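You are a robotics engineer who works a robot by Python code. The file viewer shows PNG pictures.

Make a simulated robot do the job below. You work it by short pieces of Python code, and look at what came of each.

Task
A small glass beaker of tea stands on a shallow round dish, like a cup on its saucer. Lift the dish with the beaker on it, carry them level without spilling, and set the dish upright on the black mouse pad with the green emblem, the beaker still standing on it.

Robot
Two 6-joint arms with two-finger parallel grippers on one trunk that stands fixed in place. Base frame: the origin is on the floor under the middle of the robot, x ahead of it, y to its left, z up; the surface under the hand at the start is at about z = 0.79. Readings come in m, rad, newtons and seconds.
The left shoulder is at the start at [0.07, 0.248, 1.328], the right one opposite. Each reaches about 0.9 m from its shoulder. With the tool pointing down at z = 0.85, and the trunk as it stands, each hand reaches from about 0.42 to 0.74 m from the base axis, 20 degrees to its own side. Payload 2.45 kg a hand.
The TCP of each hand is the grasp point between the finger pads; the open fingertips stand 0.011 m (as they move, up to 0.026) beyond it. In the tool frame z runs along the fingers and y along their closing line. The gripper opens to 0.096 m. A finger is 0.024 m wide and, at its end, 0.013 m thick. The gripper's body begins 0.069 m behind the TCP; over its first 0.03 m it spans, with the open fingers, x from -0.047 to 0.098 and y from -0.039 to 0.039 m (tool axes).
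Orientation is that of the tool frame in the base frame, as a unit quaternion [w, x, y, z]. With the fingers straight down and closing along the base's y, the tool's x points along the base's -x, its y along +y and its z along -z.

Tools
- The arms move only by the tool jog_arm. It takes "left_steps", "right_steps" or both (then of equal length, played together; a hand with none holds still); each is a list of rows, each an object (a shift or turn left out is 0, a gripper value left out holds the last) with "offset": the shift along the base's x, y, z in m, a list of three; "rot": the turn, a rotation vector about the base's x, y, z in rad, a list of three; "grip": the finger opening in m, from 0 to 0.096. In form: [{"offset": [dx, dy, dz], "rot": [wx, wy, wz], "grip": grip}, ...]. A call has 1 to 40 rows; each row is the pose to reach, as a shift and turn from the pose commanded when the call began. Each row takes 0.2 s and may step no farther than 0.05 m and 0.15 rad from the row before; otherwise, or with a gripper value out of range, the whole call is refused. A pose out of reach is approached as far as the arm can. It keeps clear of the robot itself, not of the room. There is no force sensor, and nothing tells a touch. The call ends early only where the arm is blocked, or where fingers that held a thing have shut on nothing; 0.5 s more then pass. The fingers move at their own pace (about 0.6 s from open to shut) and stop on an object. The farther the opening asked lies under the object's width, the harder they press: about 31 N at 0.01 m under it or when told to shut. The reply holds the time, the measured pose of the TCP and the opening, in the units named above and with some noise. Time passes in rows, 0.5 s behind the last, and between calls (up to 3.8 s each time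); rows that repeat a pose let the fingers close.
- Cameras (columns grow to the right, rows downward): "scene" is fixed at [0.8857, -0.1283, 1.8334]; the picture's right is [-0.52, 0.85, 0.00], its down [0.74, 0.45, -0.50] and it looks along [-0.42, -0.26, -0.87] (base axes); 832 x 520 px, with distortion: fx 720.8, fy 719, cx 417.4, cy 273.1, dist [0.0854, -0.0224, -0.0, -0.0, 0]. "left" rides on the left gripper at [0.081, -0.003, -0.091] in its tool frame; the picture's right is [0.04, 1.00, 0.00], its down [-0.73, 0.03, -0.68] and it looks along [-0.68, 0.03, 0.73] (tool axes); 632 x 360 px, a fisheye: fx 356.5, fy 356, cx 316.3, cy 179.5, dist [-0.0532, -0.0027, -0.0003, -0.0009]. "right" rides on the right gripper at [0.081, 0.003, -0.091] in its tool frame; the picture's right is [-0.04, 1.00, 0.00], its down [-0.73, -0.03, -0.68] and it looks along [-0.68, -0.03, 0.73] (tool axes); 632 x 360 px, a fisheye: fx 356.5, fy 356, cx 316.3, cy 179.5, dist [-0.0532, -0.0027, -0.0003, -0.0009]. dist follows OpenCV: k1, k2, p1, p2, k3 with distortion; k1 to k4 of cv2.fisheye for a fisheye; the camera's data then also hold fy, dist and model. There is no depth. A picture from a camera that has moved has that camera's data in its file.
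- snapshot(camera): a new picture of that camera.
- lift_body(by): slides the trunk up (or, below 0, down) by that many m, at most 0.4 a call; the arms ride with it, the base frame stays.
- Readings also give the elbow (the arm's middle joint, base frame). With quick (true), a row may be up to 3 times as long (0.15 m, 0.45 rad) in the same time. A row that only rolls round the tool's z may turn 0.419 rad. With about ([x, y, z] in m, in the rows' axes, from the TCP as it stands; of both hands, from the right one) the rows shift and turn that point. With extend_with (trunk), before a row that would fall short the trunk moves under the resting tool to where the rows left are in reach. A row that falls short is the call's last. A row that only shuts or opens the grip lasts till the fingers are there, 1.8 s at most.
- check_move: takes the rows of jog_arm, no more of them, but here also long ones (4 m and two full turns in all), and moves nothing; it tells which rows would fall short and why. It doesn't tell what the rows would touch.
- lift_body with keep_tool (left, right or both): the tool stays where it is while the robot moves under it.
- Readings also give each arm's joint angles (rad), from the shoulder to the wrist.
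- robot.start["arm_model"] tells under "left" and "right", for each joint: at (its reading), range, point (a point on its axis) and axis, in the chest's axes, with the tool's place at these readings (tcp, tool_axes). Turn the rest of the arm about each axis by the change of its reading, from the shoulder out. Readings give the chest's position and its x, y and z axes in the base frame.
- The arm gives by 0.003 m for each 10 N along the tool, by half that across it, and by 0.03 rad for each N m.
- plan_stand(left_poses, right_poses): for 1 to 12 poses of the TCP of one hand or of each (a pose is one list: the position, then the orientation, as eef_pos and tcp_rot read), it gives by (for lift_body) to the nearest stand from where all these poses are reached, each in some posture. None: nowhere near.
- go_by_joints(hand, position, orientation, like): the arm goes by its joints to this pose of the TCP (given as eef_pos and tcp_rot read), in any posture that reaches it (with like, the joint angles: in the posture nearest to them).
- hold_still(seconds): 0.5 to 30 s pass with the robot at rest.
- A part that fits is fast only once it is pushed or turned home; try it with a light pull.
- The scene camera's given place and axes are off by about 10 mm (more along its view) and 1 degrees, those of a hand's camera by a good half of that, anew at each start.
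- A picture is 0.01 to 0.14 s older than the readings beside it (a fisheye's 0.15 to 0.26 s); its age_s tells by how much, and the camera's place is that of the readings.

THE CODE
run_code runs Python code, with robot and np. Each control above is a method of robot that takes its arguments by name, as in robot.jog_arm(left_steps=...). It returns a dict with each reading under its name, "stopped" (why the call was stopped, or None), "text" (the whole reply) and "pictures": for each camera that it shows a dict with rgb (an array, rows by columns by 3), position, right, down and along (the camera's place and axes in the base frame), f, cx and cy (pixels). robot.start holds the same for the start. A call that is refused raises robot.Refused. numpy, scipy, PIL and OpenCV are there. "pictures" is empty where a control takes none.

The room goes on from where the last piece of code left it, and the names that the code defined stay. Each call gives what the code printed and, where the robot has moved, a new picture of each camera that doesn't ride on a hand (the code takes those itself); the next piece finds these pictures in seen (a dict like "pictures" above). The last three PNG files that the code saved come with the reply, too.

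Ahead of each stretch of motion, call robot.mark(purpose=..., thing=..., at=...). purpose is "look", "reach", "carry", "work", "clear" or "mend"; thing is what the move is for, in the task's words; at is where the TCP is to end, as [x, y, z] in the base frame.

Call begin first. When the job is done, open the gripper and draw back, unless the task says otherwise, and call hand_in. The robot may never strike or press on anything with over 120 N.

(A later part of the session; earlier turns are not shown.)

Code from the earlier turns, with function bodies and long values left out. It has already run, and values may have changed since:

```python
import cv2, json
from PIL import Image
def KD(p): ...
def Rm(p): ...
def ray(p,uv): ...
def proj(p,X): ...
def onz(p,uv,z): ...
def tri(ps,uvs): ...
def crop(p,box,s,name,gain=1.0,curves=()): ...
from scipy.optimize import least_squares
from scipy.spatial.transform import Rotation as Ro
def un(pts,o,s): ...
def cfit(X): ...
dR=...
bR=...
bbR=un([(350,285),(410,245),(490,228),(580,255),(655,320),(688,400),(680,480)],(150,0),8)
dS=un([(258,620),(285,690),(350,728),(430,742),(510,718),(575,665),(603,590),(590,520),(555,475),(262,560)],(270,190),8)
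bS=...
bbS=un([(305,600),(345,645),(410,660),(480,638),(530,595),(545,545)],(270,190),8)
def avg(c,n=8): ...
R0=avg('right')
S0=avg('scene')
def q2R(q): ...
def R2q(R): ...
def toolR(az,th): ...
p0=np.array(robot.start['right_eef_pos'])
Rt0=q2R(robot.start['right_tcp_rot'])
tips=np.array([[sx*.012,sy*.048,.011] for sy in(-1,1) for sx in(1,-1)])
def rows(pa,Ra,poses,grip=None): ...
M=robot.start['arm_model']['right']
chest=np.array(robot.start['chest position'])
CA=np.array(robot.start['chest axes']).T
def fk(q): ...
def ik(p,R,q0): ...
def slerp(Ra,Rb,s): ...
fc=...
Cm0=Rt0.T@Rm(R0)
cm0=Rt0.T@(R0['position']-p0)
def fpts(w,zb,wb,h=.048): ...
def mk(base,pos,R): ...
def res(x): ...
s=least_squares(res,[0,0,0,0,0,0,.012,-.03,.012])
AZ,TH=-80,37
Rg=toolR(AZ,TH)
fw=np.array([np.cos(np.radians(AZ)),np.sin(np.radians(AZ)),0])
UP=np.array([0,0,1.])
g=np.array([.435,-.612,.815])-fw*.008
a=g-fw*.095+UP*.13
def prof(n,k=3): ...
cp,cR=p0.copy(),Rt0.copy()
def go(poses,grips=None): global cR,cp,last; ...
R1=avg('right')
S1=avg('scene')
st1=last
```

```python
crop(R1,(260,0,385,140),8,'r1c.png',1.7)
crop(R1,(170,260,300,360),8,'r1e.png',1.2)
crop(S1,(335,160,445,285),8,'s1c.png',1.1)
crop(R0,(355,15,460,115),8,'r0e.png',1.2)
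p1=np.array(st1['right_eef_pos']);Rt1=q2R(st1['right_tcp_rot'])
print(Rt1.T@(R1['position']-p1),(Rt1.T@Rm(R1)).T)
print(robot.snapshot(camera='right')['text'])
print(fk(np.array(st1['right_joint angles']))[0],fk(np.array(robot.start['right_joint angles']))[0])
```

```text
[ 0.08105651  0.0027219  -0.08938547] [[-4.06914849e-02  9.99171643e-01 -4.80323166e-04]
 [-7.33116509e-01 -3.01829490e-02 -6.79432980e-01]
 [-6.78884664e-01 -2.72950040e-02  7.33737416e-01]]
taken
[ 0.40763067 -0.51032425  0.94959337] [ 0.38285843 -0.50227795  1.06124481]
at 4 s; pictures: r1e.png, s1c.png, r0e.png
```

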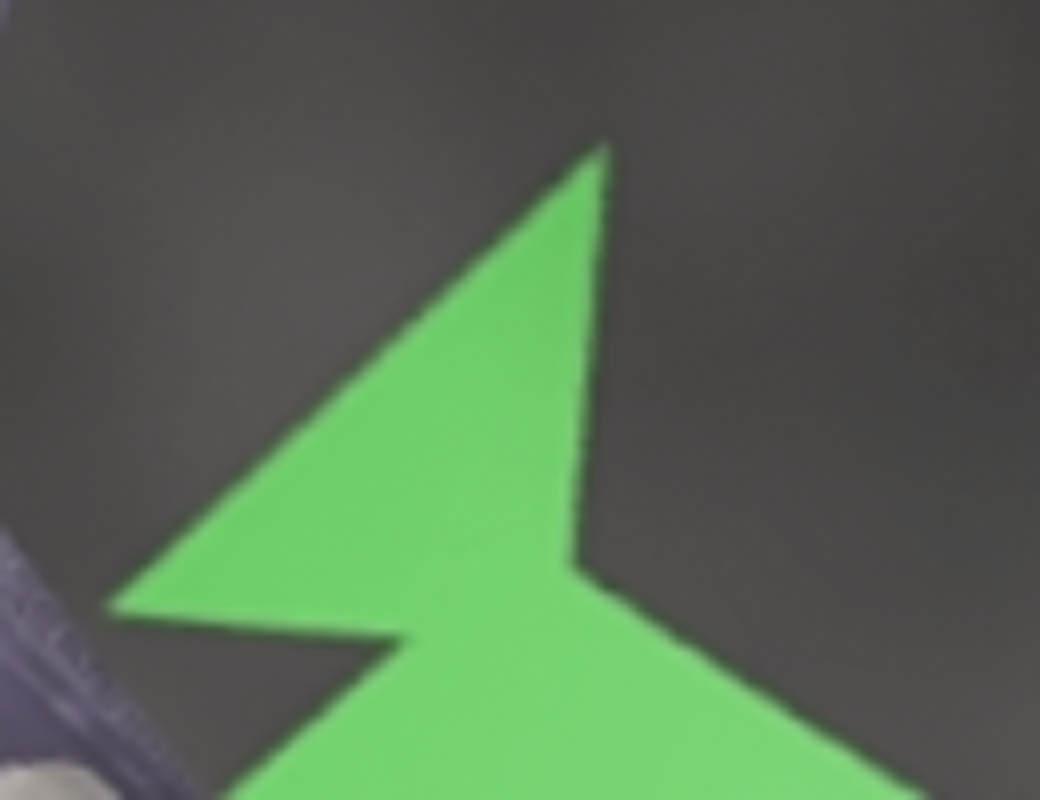

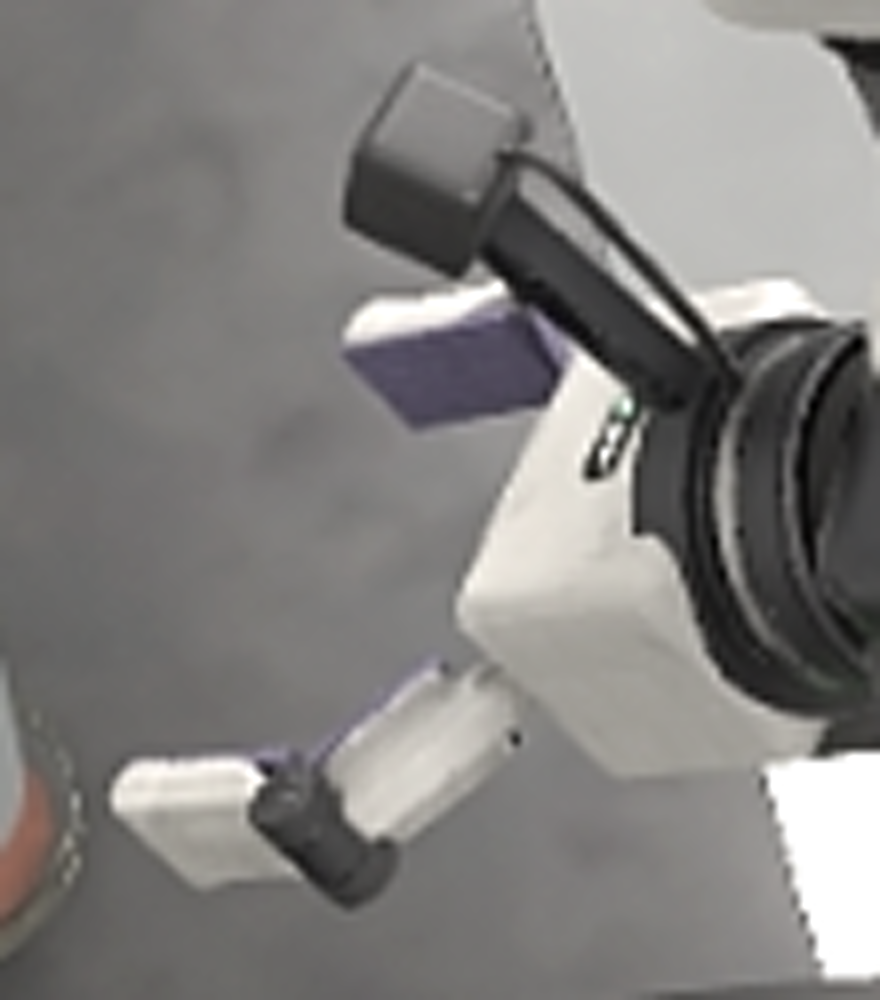

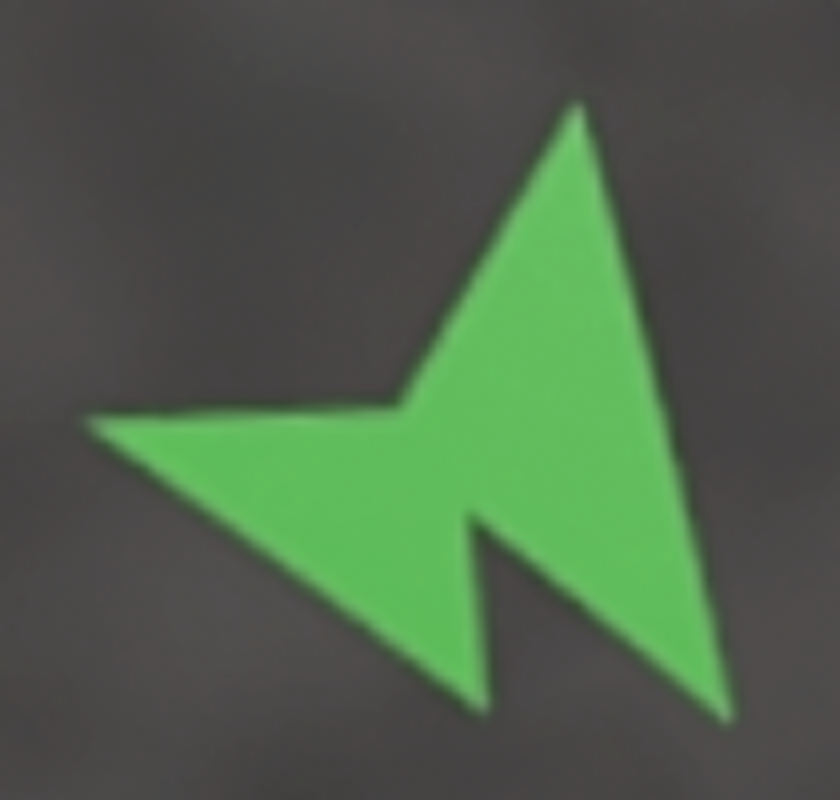

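View /workdir/runs/start0/r1c.png

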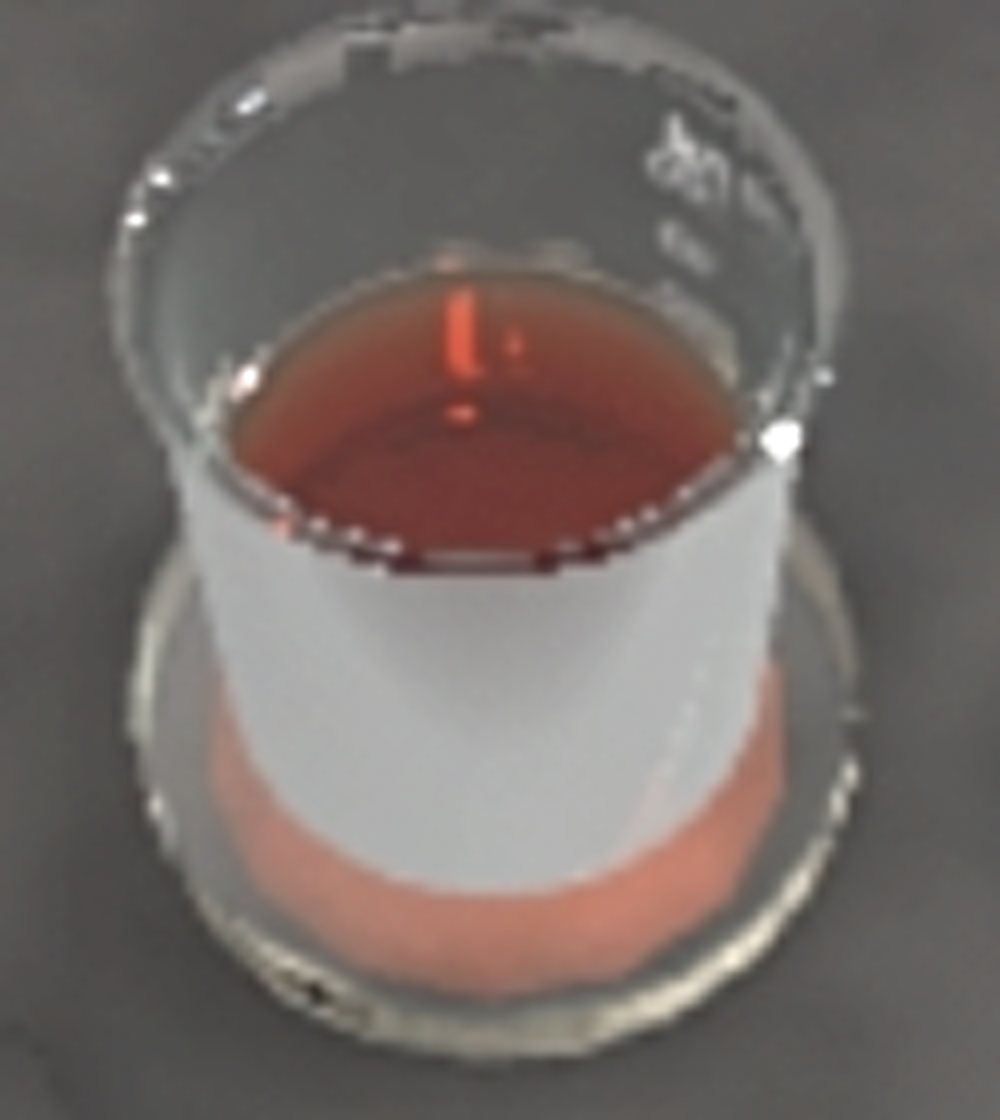

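```python
cmN=np.array([.081,.003,-.091]); CmN=Ro.from_matrix([Cm0,Rt1.T@Rm(R1)]).mean().as_matrix()
def toolpose(pic,p,R):
    Rc=Rm(pic)@CmN.T; Rr_=Ro.from_matrix([Rc,R]).mean().as_matrix()
    return (np.array(p)+pic['position']-Rr_@cmN)/2,Rr_
TP=[toolpose(R0,p0,Rt0),toolpose(R1,p1,Rt1)]
e0=un([(78,418),(580,95),(735,728),(490,718),(468,512),(400,408)],(355,15),8)
e1=un([(610,138),(100,610),(410,637),(573,568)],(170,260),8)
eS=un([(453,311),(703,284),(643,575),(540,515),(577,422),(572,366)],(300,260),5)
pS=un([(142,168),(180,964)],(300,260),5)
# obs: (view, point, uv, sigma)
obs=[(0,i,e0[i],.5) for i in range(6)]+[('S',i,eS[i],.5) for i in range(6)]+[(1,i,e1[k],.5) for k,i in enumerate((0,3,4,5))]
obs+=[(0,6,un([(517,152)],(0,0),2)[0],1.5),(1,6,un([(526,259)],(0,0),2)[0],1.),('S',6,pS[0],.7),(0,7,un([(779,416)],(0,0),2)[0],1.5),(1,7,un([(87,529)],(0,0),2)[0],1.),('S',7,pS[1],.7)]
obs+=[(0,8,un([(615,430)],(0,0),2)[0],1.),(1,8,un([(113,301)],(0,0),2)[0],1.),('S',8,np.array([268.7,415]),1.)]
X0=np.array([onz(R0,[o[2] for o in obs if o[0]==0 and o[1]==i][0],.79)[0] for i in range(9)])
b1=un([(108,290),(135,190),(215,90),(350,20),(500,2),(660,35),(780,125),(848,270),(825,400),(740,495),(620,558),(480,577),(340,558),(220,495),(140,400)],(260,0),8)
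bb1=un([(250,750),(300,822),(380,872),(490,895),(600,870),(690,805),(740,735)],(260,0),8)
d1=un([(165,555),(135,650),(128,720),(150,820),(205,920),(290,1005),(390,1050),(490,1063),(600,1048),(700,1000),(790,915),(850,805),(864,710),(848,610),(810,530)],(260,0),8)
k1=un([(213,700),(215,790),(255,885),(335,955),(490,997),(630,962),(735,880),(786,770),(782,680)],(260,0),8)
k0=un([(335,275),(385,205),(460,168),(540,158),(625,182),(700,245),(742,335),(735,430),(690,505)],(150,0),8)
kS=un([(295,620),(325,675),(380,706),(440,712),(510,685),(560,630),(574,575),(560,535)],(270,190),8)
# circles: 0 beaker top,1 beaker bottom,2 dish outline,3 pink
cobs=[(0,0,bR),(1,0,b1),('S',0,bS),(0,1,bbR),(1,1,bb1),('S',1,bbS),(0,2,dR),(1,2,d1),('S',2,dS),(0,3,k0),(1,3,k1),('S',3,kS)]
C0=np.array([[.435,-.615,.87,.028],[.435,-.615,.8,.026],[.435,-.615,.795,.037],[.435,-.615,.795,.031]])
sf=[(0,[-.012,-.048,.011],un([(232,424)],(320,120),8)[0]),(0,[-.012,.048,.011],un([(713,655)],(320,120),8)[0]),
    (1,[.012,.048,.011],un([(342,352)],(335,160),8)[0]),(1,[-.012,.048,.011],un([(412,432)],(335,160),8)[0])]
def unpack(x):
    n=len(TP);d={}
    d['m']=x[:6];d['s']=x[6:12];d['f']=x[12:17];d['zp']=x[17];i=18
    d['t']=x[i:i+6*n].reshape(n,6);i+=6*n
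    d['X']=x[i:i+X0.size].reshape(-1,3);i+=X0.size
    d['C']=x[i:].reshape(-1,4)
    d['cm']=cmN+d['m'][:3];d['Cm']=Ro.from_rotvec(d['m'][3:]).as_matrix()@CmN
    d['T']=[(p+t[:3],Ro.from_rotvec(t[3:]).as_matrix()@R) for (p,R),t in zip(TP,d['t'])]
    d['cam']={k:mk(R0,p+R@d['cm'],R@d['Cm']) for k,(p,R) in enumerate(d['T'])}
    d['cam']['S']=mk(S0,S0['position']+d['s'][:3],Ro.from_rotvec(d['s'][3:]).as_matrix()@Rm(S0))
    return d
def BA(fs=1.,verbose=True):
    def res(x):
        d=unpack(x);r=[]
        for v,i,uv,sg in obs: r.append((proj(d['cam'][v],d['X'][i])[0]-uv)/sg)
        for v,i,uv in cobs:
            c=d['C'][i];cam=d['cam'][v];Y=onz(cam,uv,c[2])
            r.append((np.linalg.norm(Y[:,:2]-c[:2],axis=1)-c[3])*cam['f']/np.linalg.norm(c[:3]-cam['position'])/1.)
        for v,pt,uv in sf: r.append((proj(d['cam']['S'],d['T'][v][0]+d['T'][v][1]@pt)[0]-uv)/1.)
        w,zb,wb,zt,h=d['f']
        F=np.array([[sx*ww,sy*h,z] for sy in(-1,1) for z,ww in((zt,w),(zb,wb)) for sx in(1,-1)])
        r.append((proj(mk(R0,d['cm'],d['Cm']),F)-fc).ravel()/fs)
        r+=[d['m'][:3]/.006,d['m'][3:]/.01,d['s'][:3]/.012,d['s'][3:]/.017,[(w-.012)/.0007,(wb-.012)/.0007,(zt-.011)/.0007,(h-.048)/.0005,(zb+.03)/.01],(d['t'][:,:3]/.0007).ravel(),(d['t'][:,3:]/.002).ravel(),(d['X'][:8,2]-d['zp'])/.0003]
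        return np.concatenate(r)
    x0=np.r_[np.zeros(12),.012,-.03,.012,.011,.048,.79,np.zeros(6*len(TP)),X0.ravel(),C0.ravel()]
    s=least_squares(res,x0,x_scale=.001);d=unpack(s.x);sd=np.sqrt(np.diag(np.linalg.inv(s.jac.T@s.jac)))
    np.set_printoptions(suppress=True,linewidth=160)
    print('cost',s.cost.round(1),len(s.fun),'mount',d['m'].round(4),'scene',d['s'].round(4),'f',d['f'].round(4),'zpad',d['zp'].round(4),'+-',sd[17].round(4))
    print(d['C'].round(4),sd[-C0.size:].reshape(-1,4).round(4)[2]);print(d['t'].round(4))
    if verbose: print(d['X'].round(4));print(s.fun.round(1))
    return d
B=BA(1.);B2=BA(50.,False)
```

```text
cost 39.3 232 mount [-0.0048 -0.0004  0.0099  0.0051  0.0105  0.004 ] scene [-0.0079 -0.0112 -0.0009 -0.0218  0.0006 -0.0055] f [ 0.0118 -0.0316  0.0116  0.0107  0.0485] zpad 0.7943 +- 0.0024
[[ 0.4304 -0.6138  0.8795  0.0272]
 [ 0.4309 -0.6147  0.8119  0.0255]
 [ 0.4308 -0.6144  0.7994  0.0371]
 [ 0.4304 -0.6142  0.7957  0.0294]] [0.0008 0.0013 0.0025 0.0004]
[[-0.     -0.0004  0.0001 -0.0017 -0.0004  0.001 ]
 [ 0.0001  0.0004 -0.0001  0.0013 -0.     -0.001 ]]
[[ 0.4655 -0.4602  0.7943]
 [ 0.4169 -0.3956  0.7943]
 [ 0.513  -0.3613  0.7943]
 [ 0.512  -0.3993  0.7943]
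 [ 0.4789 -0.4057  0.7943]
 [ 0.4634 -0.4169  0.7943]
 [ 0.4722 -0.5753  0.7943]
 [ 0.6844 -0.4159  0.7942]
 [ 0.6894 -0.5333  0.7961]]
[ 0.1 -0.  -0.1 -0.3 -0.  -0.1  0.  -0.2  0.3 -0.3 -0.2 -0.2  0.  -0.1 -0.1  0.4 -0.   0.2 -0.3 -0.1 -0.2 -0.1 -0.1  0.5 -0.1 -0.  -0.2  0.1 -0.2 -0.2  0.1
  0.1 -1.2  0.6 -0.3 -0.1  1.1 -0.  -0.3  0.8 -0.6 -0.   0.4 -0.5  0.   0.1  0.1 -0.   0.   0.   0.3  0.3 -0.5 -0.5 -0.6 -0.9 -0.3 -0.3 -0.1  0.3 -0.7 -0.5
  0.7  0.4  0.4  0.  -0.4  0.2 -0.2  0.5  1.   0.5  0.5 -0.1 -0.  -0.2 -0.2  0.1 -0.5 -0.2  0.1 -0.6 -0.1  0.2 -0.1 -0.3  0.1  0.2  0.3  0.2  0.5 -0.1  0.1
  0.4  0.5 -0.5 -0.   0.1  0.4 -0.2 -0.8 -0.4 -0.1  0.2 -0.  -0.5  0.1  0.3  0.5  0.5  0.3 -0.1 -0.5 -0.4 -0.7  0.1  0.5 -0.5 -1.5 -0.8  1.7  0.  -0.4 -1.2
 -1.   0.4  0.9  0.9  0.8 -0.  -0.9 -0.7 -0.4  0.4  1.5 -0.6  0.4 -0.   0.5  0.2  0.1 -0.3 -0.3 -0.1 -0.6  0.1  0.7  0.3  0.5  0.4  0.1  0.1  0.   0.1 -0.2
 -0.   0.5  0.5  0.2 -0.6 -0.6 -0.3 -0.4 -0.1 -0.3 -0.4 -0.2 -0.5 -0.4  0.2  0.1  0.4  0.1 -0.1 -0.1 -0.8 -0.4  0.1 -0.3 -1.6 -1.  -1.5 -1.8  0.8  0.8  2.2
  0.4  1.9 -0.5  2.1 -0.1 -1.5  0.2 -1.9  0.6 -0.8 -0.1  1.7  0.5  1.   0.4 -0.7 -0.9 -0.1 -1.3  0.  -0.3 -0.3 -0.5 -0.4  0.9 -0.2 -0.  -0.5  0.1  0.1  0.6
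 -0.1 -0.9 -0.2  0.5  0.7 -0.  -0.5 -0.   0.1  0.1 -0.   0.   0.1 -0.1 -0.2]
cost 21.4 232 mount [-0.0025 -0.0007  0.0093  0.0055  0.0035  0.0016] scene [-0.0047 -0.0091 -0.0026 -0.023   0.0048 -0.0038] f [ 0.012  -0.0311  0.012   0.011   0.048 ] zpad 0.7963 +- 0.0026
[[ 0.4305 -0.6138  0.8806  0.0272]
 [ 0.431  -0.6142  0.8136  0.0255]
 [ 0.4308 -0.6138  0.8013  0.037 ]
 [ 0.4304 -0.6135  0.7977  0.0293]] [0.001  0.0014 0.0027 0.0004]
[[ 0.     -0.0001  0.0003 -0.0006  0.0003  0.0013]
 [-0.      0.0001 -0.0003  0.0004 -0.0009 -0.0012]]
at 4 s; pictures: none, as the robot has not moved
```

```python
g=np.array([.4307,-.614,.815])-fw*.008
b=g-fw*.055+UP*.03
robot.mark(purpose='reach',thing='dish with the beaker',at=g.tolist())
s0=cp.copy()
go([(s0+(b-s0)*s,Rg) for s in prof(6)])
R2=avg('right');S2=avg('scene');st2=last
TP.append(toolpose(R2,st2['right_eef_pos'],q2R(st2['right_tcp_rot'])));print(TP[2][0])
crop(R2,(0,0,632,360),2,'r2.png',1.4)
crop(R2,(230,20,410,190),6,'r2c.png',1.7)
crop(S2,(285,205,425,320),8,'s2c.png',1.3)
```

```text
None t 6.1 pos [0.4154, -0.5542, 0.8461] cmd [ 0.4198 -0.552   0.845 ] roterr [ 0.001   0.0062 -0.0036] gap 0.0958 [0.0062, -0.0012, 1.3275] [1.536, 0.41, 0.0, 1.735, -2.264, -1.03, 0.199]
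[0. 0. 0.]
[0. 0. 0.]
[ 0.41537088 -0.55346279  0.84593008]
at 6 s; pictures: scene, r2.png, r2c.png, s2c.png
```

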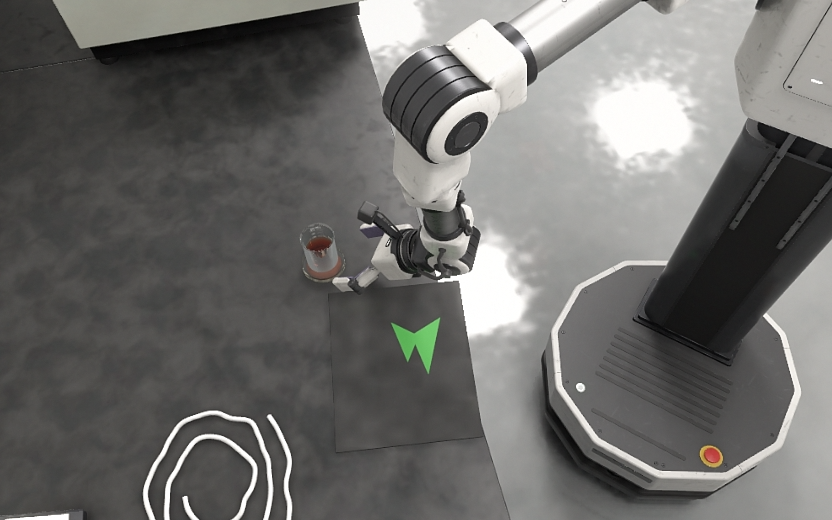

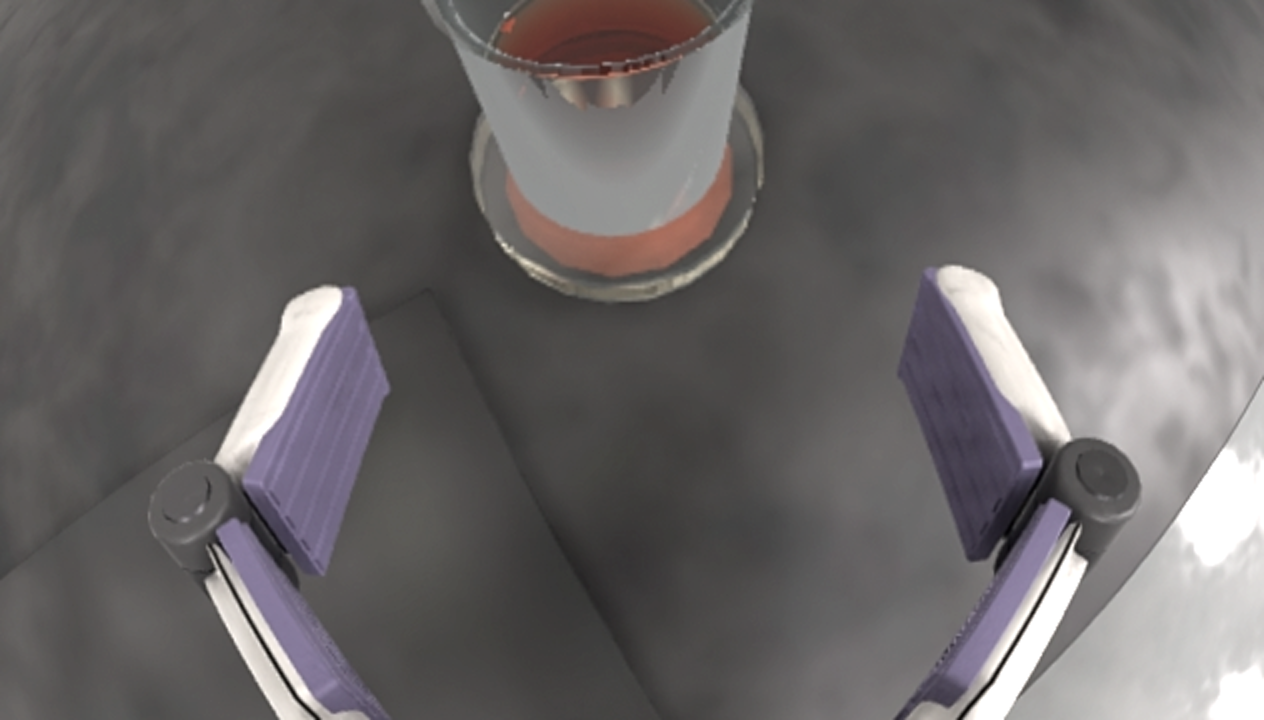

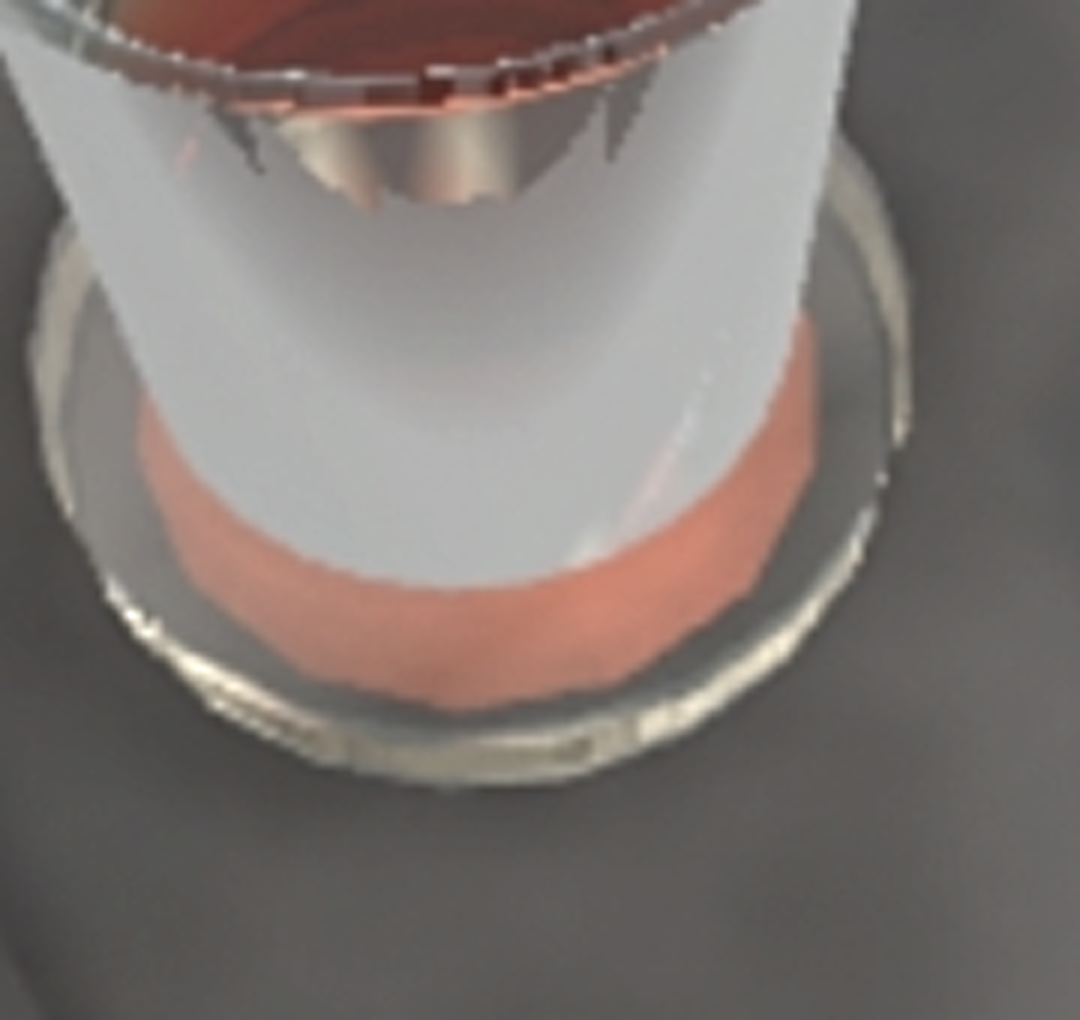

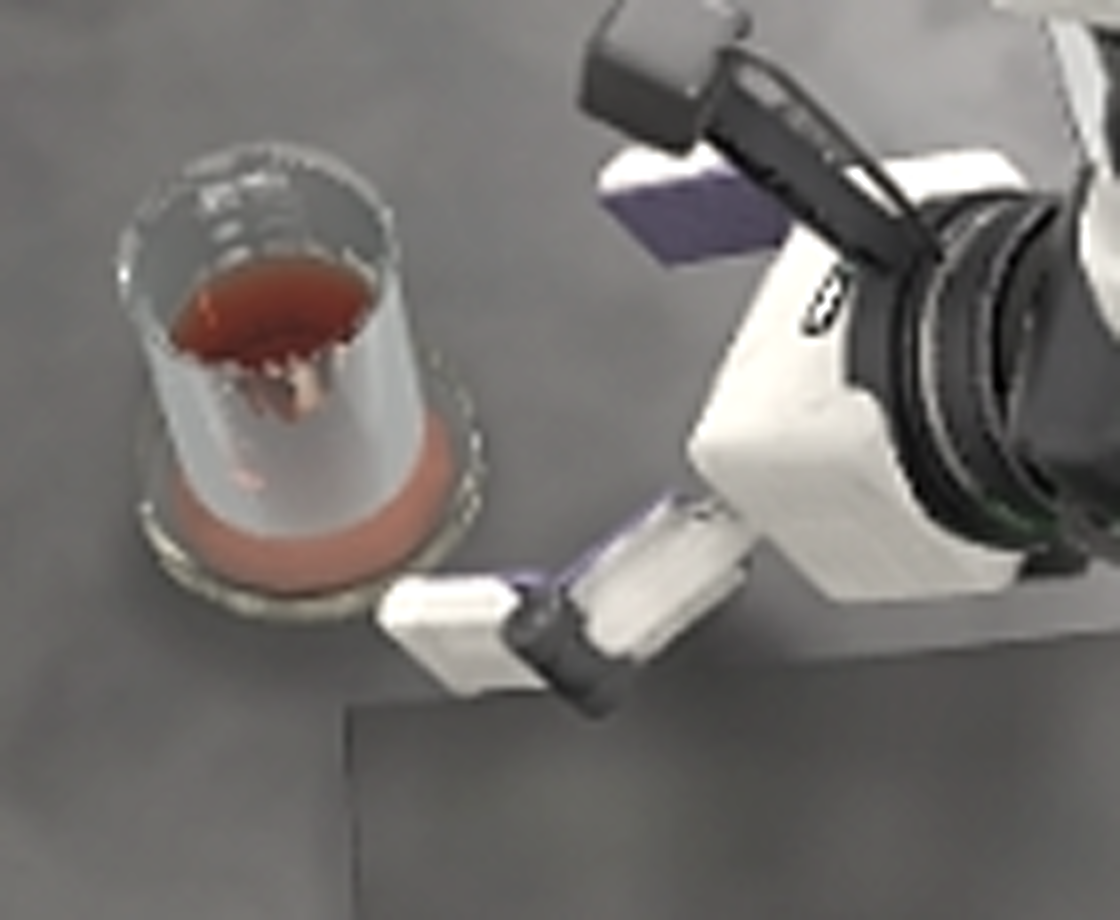

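```python
U2=lambda p:un(p,(230,20),6)
dlo2=U2([(205,705),(320,765),(450,790),(560,782),(660,745),(790,660),(860,565),(100,280),(68,385),(828,200),(880,310)])
dhi2=U2([(190,652),(330,722),(470,737),(620,714),(740,657),(820,582),(885,480),(70,215),(28,340),(40,450),(105,590),(840,135),(900,240),(912,350)])
k2=U2([(138,445),(190,580),(310,675),(460,712),(615,683),(748,595),(815,465),(815,325)])
bb2=U2([(170,440),(230,510),(330,570),(450,590),(570,572),(680,515),(760,420)])
b2=np.r_[U2([(100,68),(220,105),(380,120),(520,102),(660,58)]),un([(440,30),(747,8)],(0,0),2)]
dlo1=d1[4:11]; dhi1=np.r_[d1[[0,1,2,12,13,14]],un([(300,968),(400,1008),(500,1020),(600,1005),(700,960),(780,890)],(260,0),8)]
dlo0=dR[[0,1,2,3,11]]; dhi0=np.r_[dR[[5,6,7,8,9]],un([(520,138),(640,170),(715,240),(765,340)],(150,0),8)]
cobs=[(0,0,bR),(1,0,b1),(2,0,b2[:5]),('S',0,bS),(0,1,bbR),(1,1,bb1),(2,1,bb2),('S',1,bbS),(0,2,dlo0),(1,2,dlo1),(2,2,dlo2),('S',2,dS[1:6]),(0,3,k0),(1,3,k1),(2,3,k2),('S',3,kS),(0,4,dhi0),(1,4,dhi1),(2,4,dhi2),('S',4,dS[7:])]
C0=np.r_[B['C'],[[.43,-.614,.805,.037]]]
obs+=[(2,6,un([(430,289)],(0,0),2)[0],1.)]
sf+=[(2,[.012,.048,.011],un([(597,197)],(285,205),8)[0]),(2,[-.012,.048,.011],un([(668,268)],(285,205),8)[0])]
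B=BA(1.5,False);B2=BA(50.,False)
from scipy.ndimage import gaussian_filter as gf, map_coordinates as mc
def ortho(pic,cam,z,xs,ys):
    X,Y=np.meshgrid(xs,ys);uv=proj(cam,np.c_[X.ravel(),Y.ravel(),np.full(X.size,z)])
    G=pic['rgb'].astype(float).mean(2)
    return mc(G,[uv[:,1],uv[:,0]],order=1,cval=np.nan).reshape(X.shape)
xs=np.arange(.25,.62,.001);ys=np.arange(-.70,-.40,.001)
O=[ortho(p,B['cam'][k],.792,xs,ys) for k,p in ((0,R0),(1,R1),(2,R2),('S',S0))]
im=np.vstack([np.hstack(O[:2]),np.hstack(O[2:])]);Image.fromarray(np.clip((np.nan_to_num(im)-35)*3,0,255).astype(np.uint8)).resize((1480,1200)).save('o.png')
```

```text
cost 34.5 293 mount [-0.0039 -0.0005  0.0099  0.0051  0.0075  0.0029] scene [-0.0073 -0.0094  0.0051 -0.0202 -0.0016 -0.0039] f [ 0.0119 -0.0315  0.0118  0.0111  0.0488] zpad 0.7924 +- 0.0018
[[ 0.4308 -0.6145  0.8775  0.0275]
 [ 0.4314 -0.615   0.8096  0.0257]
 [ 0.4311 -0.6146  0.7926  0.0359]
 [ 0.4309 -0.6146  0.7932  0.0295]
 [ 0.4313 -0.6151  0.8041  0.0359]] [0.0006 0.001  0.0019 0.0004]
[[-0.0003 -0.0002 -0.     -0.0012  0.0004  0.001 ]
 [ 0.0003  0.0007 -0.0008  0.0006 -0.0007 -0.0011]
 [ 0.     -0.0004  0.0008  0.0006  0.0004  0.0001]]
cost 23.3 293 mount [-0.0019 -0.001   0.0095  0.0053  0.0026  0.0009] scene [-0.0046 -0.0075  0.0046 -0.0217  0.0012 -0.0031] f [ 0.012  -0.0309  0.012   0.011   0.048 ] zpad 0.7937 +- 0.002
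[[ 0.4311 -0.6148  0.8786  0.0275]
 [ 0.4316 -0.615   0.811   0.0257]
 [ 0.4312 -0.6144  0.794   0.0359]
 [ 0.4311 -0.6144  0.7947  0.0295]
 [ 0.4315 -0.615   0.8054  0.0359]] [0.0008 0.0011 0.002  0.0004]
[[ 0.0001 -0.0001  0.0003 -0.0005  0.0003  0.0014]
 [ 0.0002  0.0004 -0.0009  0.0002 -0.0011 -0.0013]
 [-0.0002 -0.0003  0.0005  0.0003  0.0002  0.0001]]
at 6 s; pictures: o.png
```

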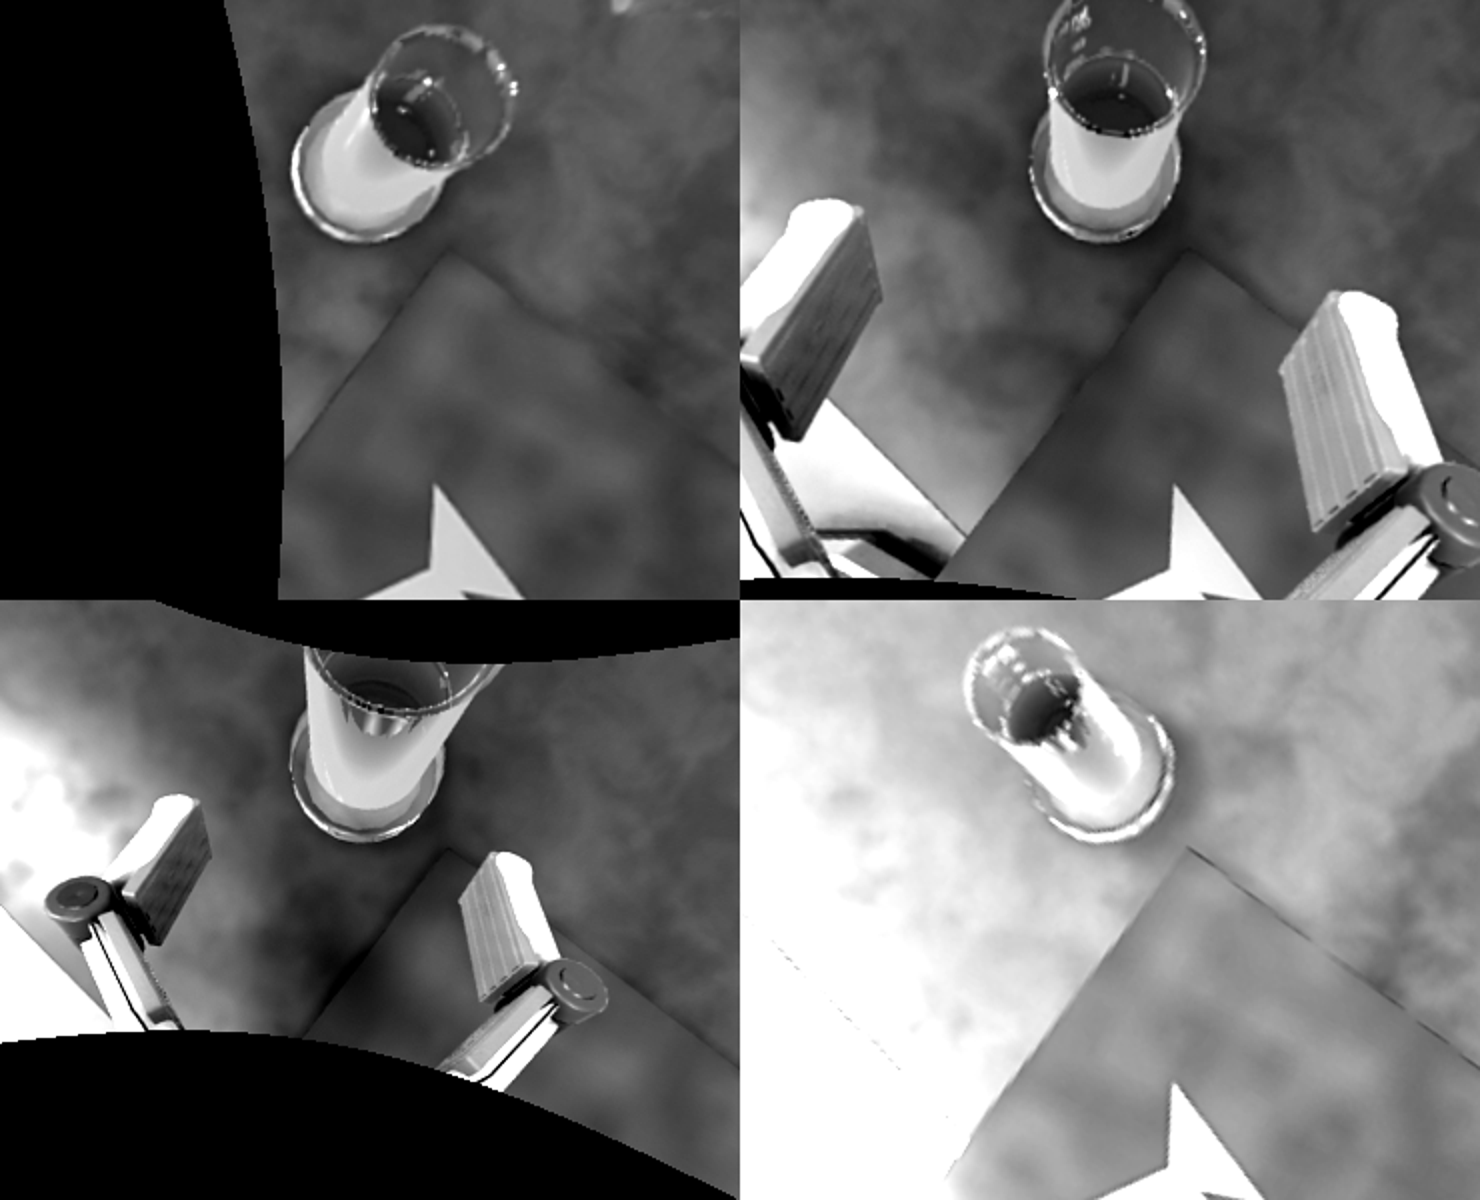

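```python
fm=np.ones((360,632),np.uint8)
for poly in ([(275,275),(365,275),(400,390),(340,575),(400,720),(240,720),(135,530),(150,460),(205,445)],[(915,255),(1005,255),(1075,425),(1155,460),(1140,550),(1025,720),(890,720),(955,560),(888,375)]):
    cv2.fillPoly(fm,[(np.array(poly)/2).astype(np.int32)],0)
def circ(c,n=60,dr=0):
    t=np.linspace(0,2*np.pi,n);return np.c_[c[0]+(c[3]+dr)*np.cos(t),c[1]+(c[3]+dr)*np.sin(t),np.full(n,c[2])]
xs=np.arange(.25,.72,.001);ys=np.arange(-.80,-.42,.001);XX,YY=np.meshgrid(xs,ys)
padc=onz(B['cam']['S'],[(328.5,293.5),(336,452),(483,436),(459,281)],B['zp']);print('pad',padc.round(3),padc.mean(0))
te=onz(B['cam']['S'],[(415,205),(510,518)],.79);print(te)
def band(pic,cam,z,k):
    m=fm.copy() if k!='S' else np.ones(pic['rgb'].shape[:2],np.uint8)
    if k=='S': m[:210,325:]=0
    cv2.fillConvexPoly(m,cv2.convexHull(proj(cam,np.r_[circ(B['C'][0],dr=.004),circ(B['C'][2],dr=.006)]).astype(np.int32)),0)
    o=ortho(pic,cam,z,xs,ys);mm=ortho({'rgb':np.dstack([m]*3)},cam,z,xs,ys)>.99
    pm=np.zeros(o.shape,np.uint8);cv2.fillConvexPoly(pm,((padc[:,:2]-[xs[0],ys[0]])*1000).astype(np.int32),1);pm=cv2.dilate(pm,np.ones((11,11)))
    e=te[1]-te[0];mm&=(pm==0)&(((XX-te[0,0])*e[1]-(YY-te[0,1])*e[0])/np.linalg.norm(e)>.008)&(XX<.68)
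    L=np.log(np.nan_to_num(o,nan=1)+1)*mm;w=mm.astype(float)
    return (gf(L,1.2)/(gf(w,1.2)+1e-9)-gf(L,5)/(gf(w,5)+1e-9)).astype(np.float32),mm
def matches(pics,pairs,z=.79,h=15,sr=5):
    Bd={k:band(p,B['cam'][k],z,k) for k,p in pics.items()};out=[]
    for a_,b_ in pairs:
        n=0
        for i in range(h+sr,len(ys)-h-sr,18):
            for j in range(h+sr,len(xs)-h-sr,18):
                if not(Bd[a_][1][i-h:i+h+1,j-h:j+h+1].all() and Bd[b_][1][i-h-2:i+h+3,j-h-2:j+h+3].all()):continue
                c=cv2.matchTemplate(Bd[b_][0][i-h-sr:i+h+sr+1,j-h-sr:j+h+sr+1],Bd[a_][0][i-h:i+h+1,j-h:j+h+1],cv2.TM_CCOEFF_NORMED)
                v,u=np.unravel_index(c.argmax(),c.shape)
                if c.max()<.75 or min(u,v)==0 or max(u,v)==2*sr: continue
                du=u-sr+.5*(c[v,u-1]-c[v,u+1])/(c[v,u-1]+c[v,u+1]-2*c[v,u]);dv=v-sr+.5*(c[v-1,u]-c[v+1,u])/(c[v-1,u]+c[v+1,u]-2*c[v,u])
                out.append((a_,b_,proj(B['cam'][a_],[xs[j],ys[i],z])[0],proj(B['cam'][b_],[xs[j]+du/1e3,ys[i]+dv/1e3,z])[0]));n+=1
        print(a_,b_,n)
    return [(a_,b_,np.array([o[2] for o in out if o[:2]==(a_,b_)]),np.array([o[3] for o in out if o[:2]==(a_,b_)])) for a_,b_ in pairs if any(o[:2]==(a_,b_) for o in out)]
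MT=matches({0:R0,1:R1,2:R2,'S':S0},[(0,1),(1,2),(0,2),(1,'S')])
def BA2(fs=1.5):
    def res(x):
        zt_=x[-1];d=unpack(x[:-1]);r=[]
        for a_,b_,ua,ub in MT: r.append((onz(d['cam'][a_],ua,zt_)-onz(d['cam'][b_],ub,zt_))[:,:2].ravel()/.0005)
        for v,i,uv,sg in obs: r.append((proj(d['cam'][v],d['X'][i])[0]-uv)/sg)
        for v,i,uv in cobs:
            c=d['C'][i];cam=d['cam'][v];Y=onz(cam,uv,c[2])
            r.append((np.linalg.norm(Y[:,:2]-c[:2],axis=1)-c[3])*cam['f']/np.linalg.norm(c[:3]-cam['position'])/1.)
        for v,pt,uv in sf: r.append((proj(d['cam']['S'],d['T'][v][0]+d['T'][v][1]@pt)[0]-uv)/.7)
        w,zb,wb,zt,h=d['f']
        F=np.array([[sx*ww,sy*h,z] for sy in(-1,1) for z,ww in((zt,w),(zb,wb)) for sx in(1,-1)])
        r.append((proj(mk(R0,d['cm'],d['Cm']),F)-fc).ravel()/fs)
        r+=[d['m'][:3]/.007,d['m'][3:]/.01,d['s'][:3]/.012,d['s'][3:]/.017,[(w-.012)/.0007,(wb-.012)/.0007,(zt-.011)/.0007,(h-.048)/.0005,(zb+.03)/.01],(d['t'][:,:3]/.0006).ravel(),(d['t'][:,3:]/.002).ravel(),(d['X'][:8,2]-d['zp'])/.0003]
        return np.concatenate(r)
    x0=np.r_[np.zeros(12),.012,-.03,.012,.011,.048,.79,np.zeros(6*len(TP)),X0.ravel(),C0.ravel(),.79]
    s=least_squares(res,x0,x_scale=.001);s=least_squares(res,s.x,x_scale=.001,loss='soft_l1',f_scale=1.5);d=unpack(s.x[:-1]);d['zt']=s.x[-1];sd=np.sqrt(np.diag(np.linalg.inv(s.jac.T@s.jac)))
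    print('cost',s.cost.round(1),len(s.fun),'mount',d['m'].round(4),'scene',d['s'].round(4),'f',d['f'].round(4),'\nzpad',d['zp'].round(4),'ztable',s.x[-1].round(4),'+-',sd[-1].round(4))
    print(d['C'].round(4));print(d['t'].round(4));return d
B=BA2();B2=BA2(50)
```

```text
pad [[ 0.474 -0.575  0.792]
 [ 0.686 -0.415  0.792]
 [ 0.556 -0.241  0.792]
 [ 0.344 -0.401  0.792]] [ 0.51484054 -0.40807187  0.79244139]
[[ 0.24619251 -0.5457701   0.79      ]
 [ 0.63756101 -0.1547426   0.79      ]]
0 1 47
1 2 63
0 2 47
1 S 72
cost 124.2 751 mount [-0.0042 -0.0006  0.0099  0.0032  0.0088  0.004 ] scene [-0.0085 -0.0141  0.0057 -0.0164 -0.0023 -0.0047] f [ 0.0119 -0.0315  0.0118  0.0109  0.0486] 
zpad 0.7929 ztable 0.7899 +- 0.0014
[[ 0.4307 -0.6144  0.8773  0.0276]
 [ 0.4312 -0.6147  0.8098  0.0256]
 [ 0.4308 -0.6142  0.7929  0.0359]
 [ 0.4307 -0.6142  0.7936  0.0295]
 [ 0.4309 -0.6146  0.8049  0.0358]]
[[-0.0001 -0.0008 -0.0001 -0.0002 -0.0003  0.0016]
 [ 0.0003  0.0008 -0.0008  0.0011 -0.0005 -0.0005]
 [-0.0002  0.      0.001  -0.0005 -0.0009 -0.001 ]]
cost 116.6 751 mount [-0.0035 -0.0009  0.0094  0.0021  0.0078  0.0051] scene [-0.0058 -0.014   0.0078 -0.0163 -0.0016 -0.0066] f [ 0.012  -0.0311  0.012   0.011   0.048 ] 
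zpad 0.7929 ztable 0.7899 +- 0.0013
[[ 0.4308 -0.6146  0.8774  0.0276]
 [ 0.4313 -0.6148  0.8098  0.0257]
 [ 0.4309 -0.6143  0.793   0.036 ]
 [ 0.4308 -0.6143  0.7936  0.0296]
 [ 0.431  -0.6147  0.8049  0.0359]]
[[ 0.0002 -0.0006  0.0001 -0.0001 -0.0002  0.0017]
 [ 0.0002  0.0008 -0.0009  0.0008 -0.0006 -0.0004]
 [-0.0004 -0.      0.0007 -0.0009 -0.001  -0.0009]]
at 6 s; pictures: none, as the robot has not moved
```

```python
dc=np.array([.4309,-.6145,0])
g=dc-fw*.006+UP*.8138
off=np.array([-.0043,-.0012,.0017])
Rc=Ro.from_rotvec([-.001,-.006,.003]).as_matrix()@Rg
robot.mark(purpose='reach',thing='dish with the beaker',at=g.tolist())
s0=cp.copy();e_=g-off;m_=e_-fw*.018+UP*.022
go([((1-s)**2*s0+2*s*(1-s)*m_+s*s*e_,slerp(Rg,Rc,s)) for s in (.15,.4,.65,.84,.95,1)])
R3=avg('right');S3=avg('scene');st3=last
TP.append(toolpose(R3,st3['right_eef_pos'],q2R(st3['right_tcp_rot'])));print(TP[3][0],g)
cam=mk(R0,TP[3][0]+TP[3][1]@B['cm'],TP[3][1]@B['Cm'])
crop(R3,(0,0,632,360),2,'r3.png',1.4,[(proj(cam,circ(B['C'][i])),(0,255,0)) for i in(0,4)])
crop(R3,(180,70,450,300),4,'r3c.png',1.6)
crop(S3,(285,205,425,320),8,'s3c.png',1.3)
```

```text
None t 7.7 pos [0.4304, -0.6087, 0.813] cmd [ 0.4342 -0.6074  0.8121] roterr [0.0015 0.0033 0.0012] gap 0.0958 [0.0061, -0.0015, 1.3275] [1.436, 0.482, 0.0, 1.515, -2.3, -0.92, 0.119]
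[0. 0. 0.]
[0. 0. 0.]
[ 0.43152037 -0.60880467  0.81277291] [ 0.42985811 -0.60859115  0.8138    ]
at 8 s; pictures: scene, r3.png, r3c.png, s3c.png
```

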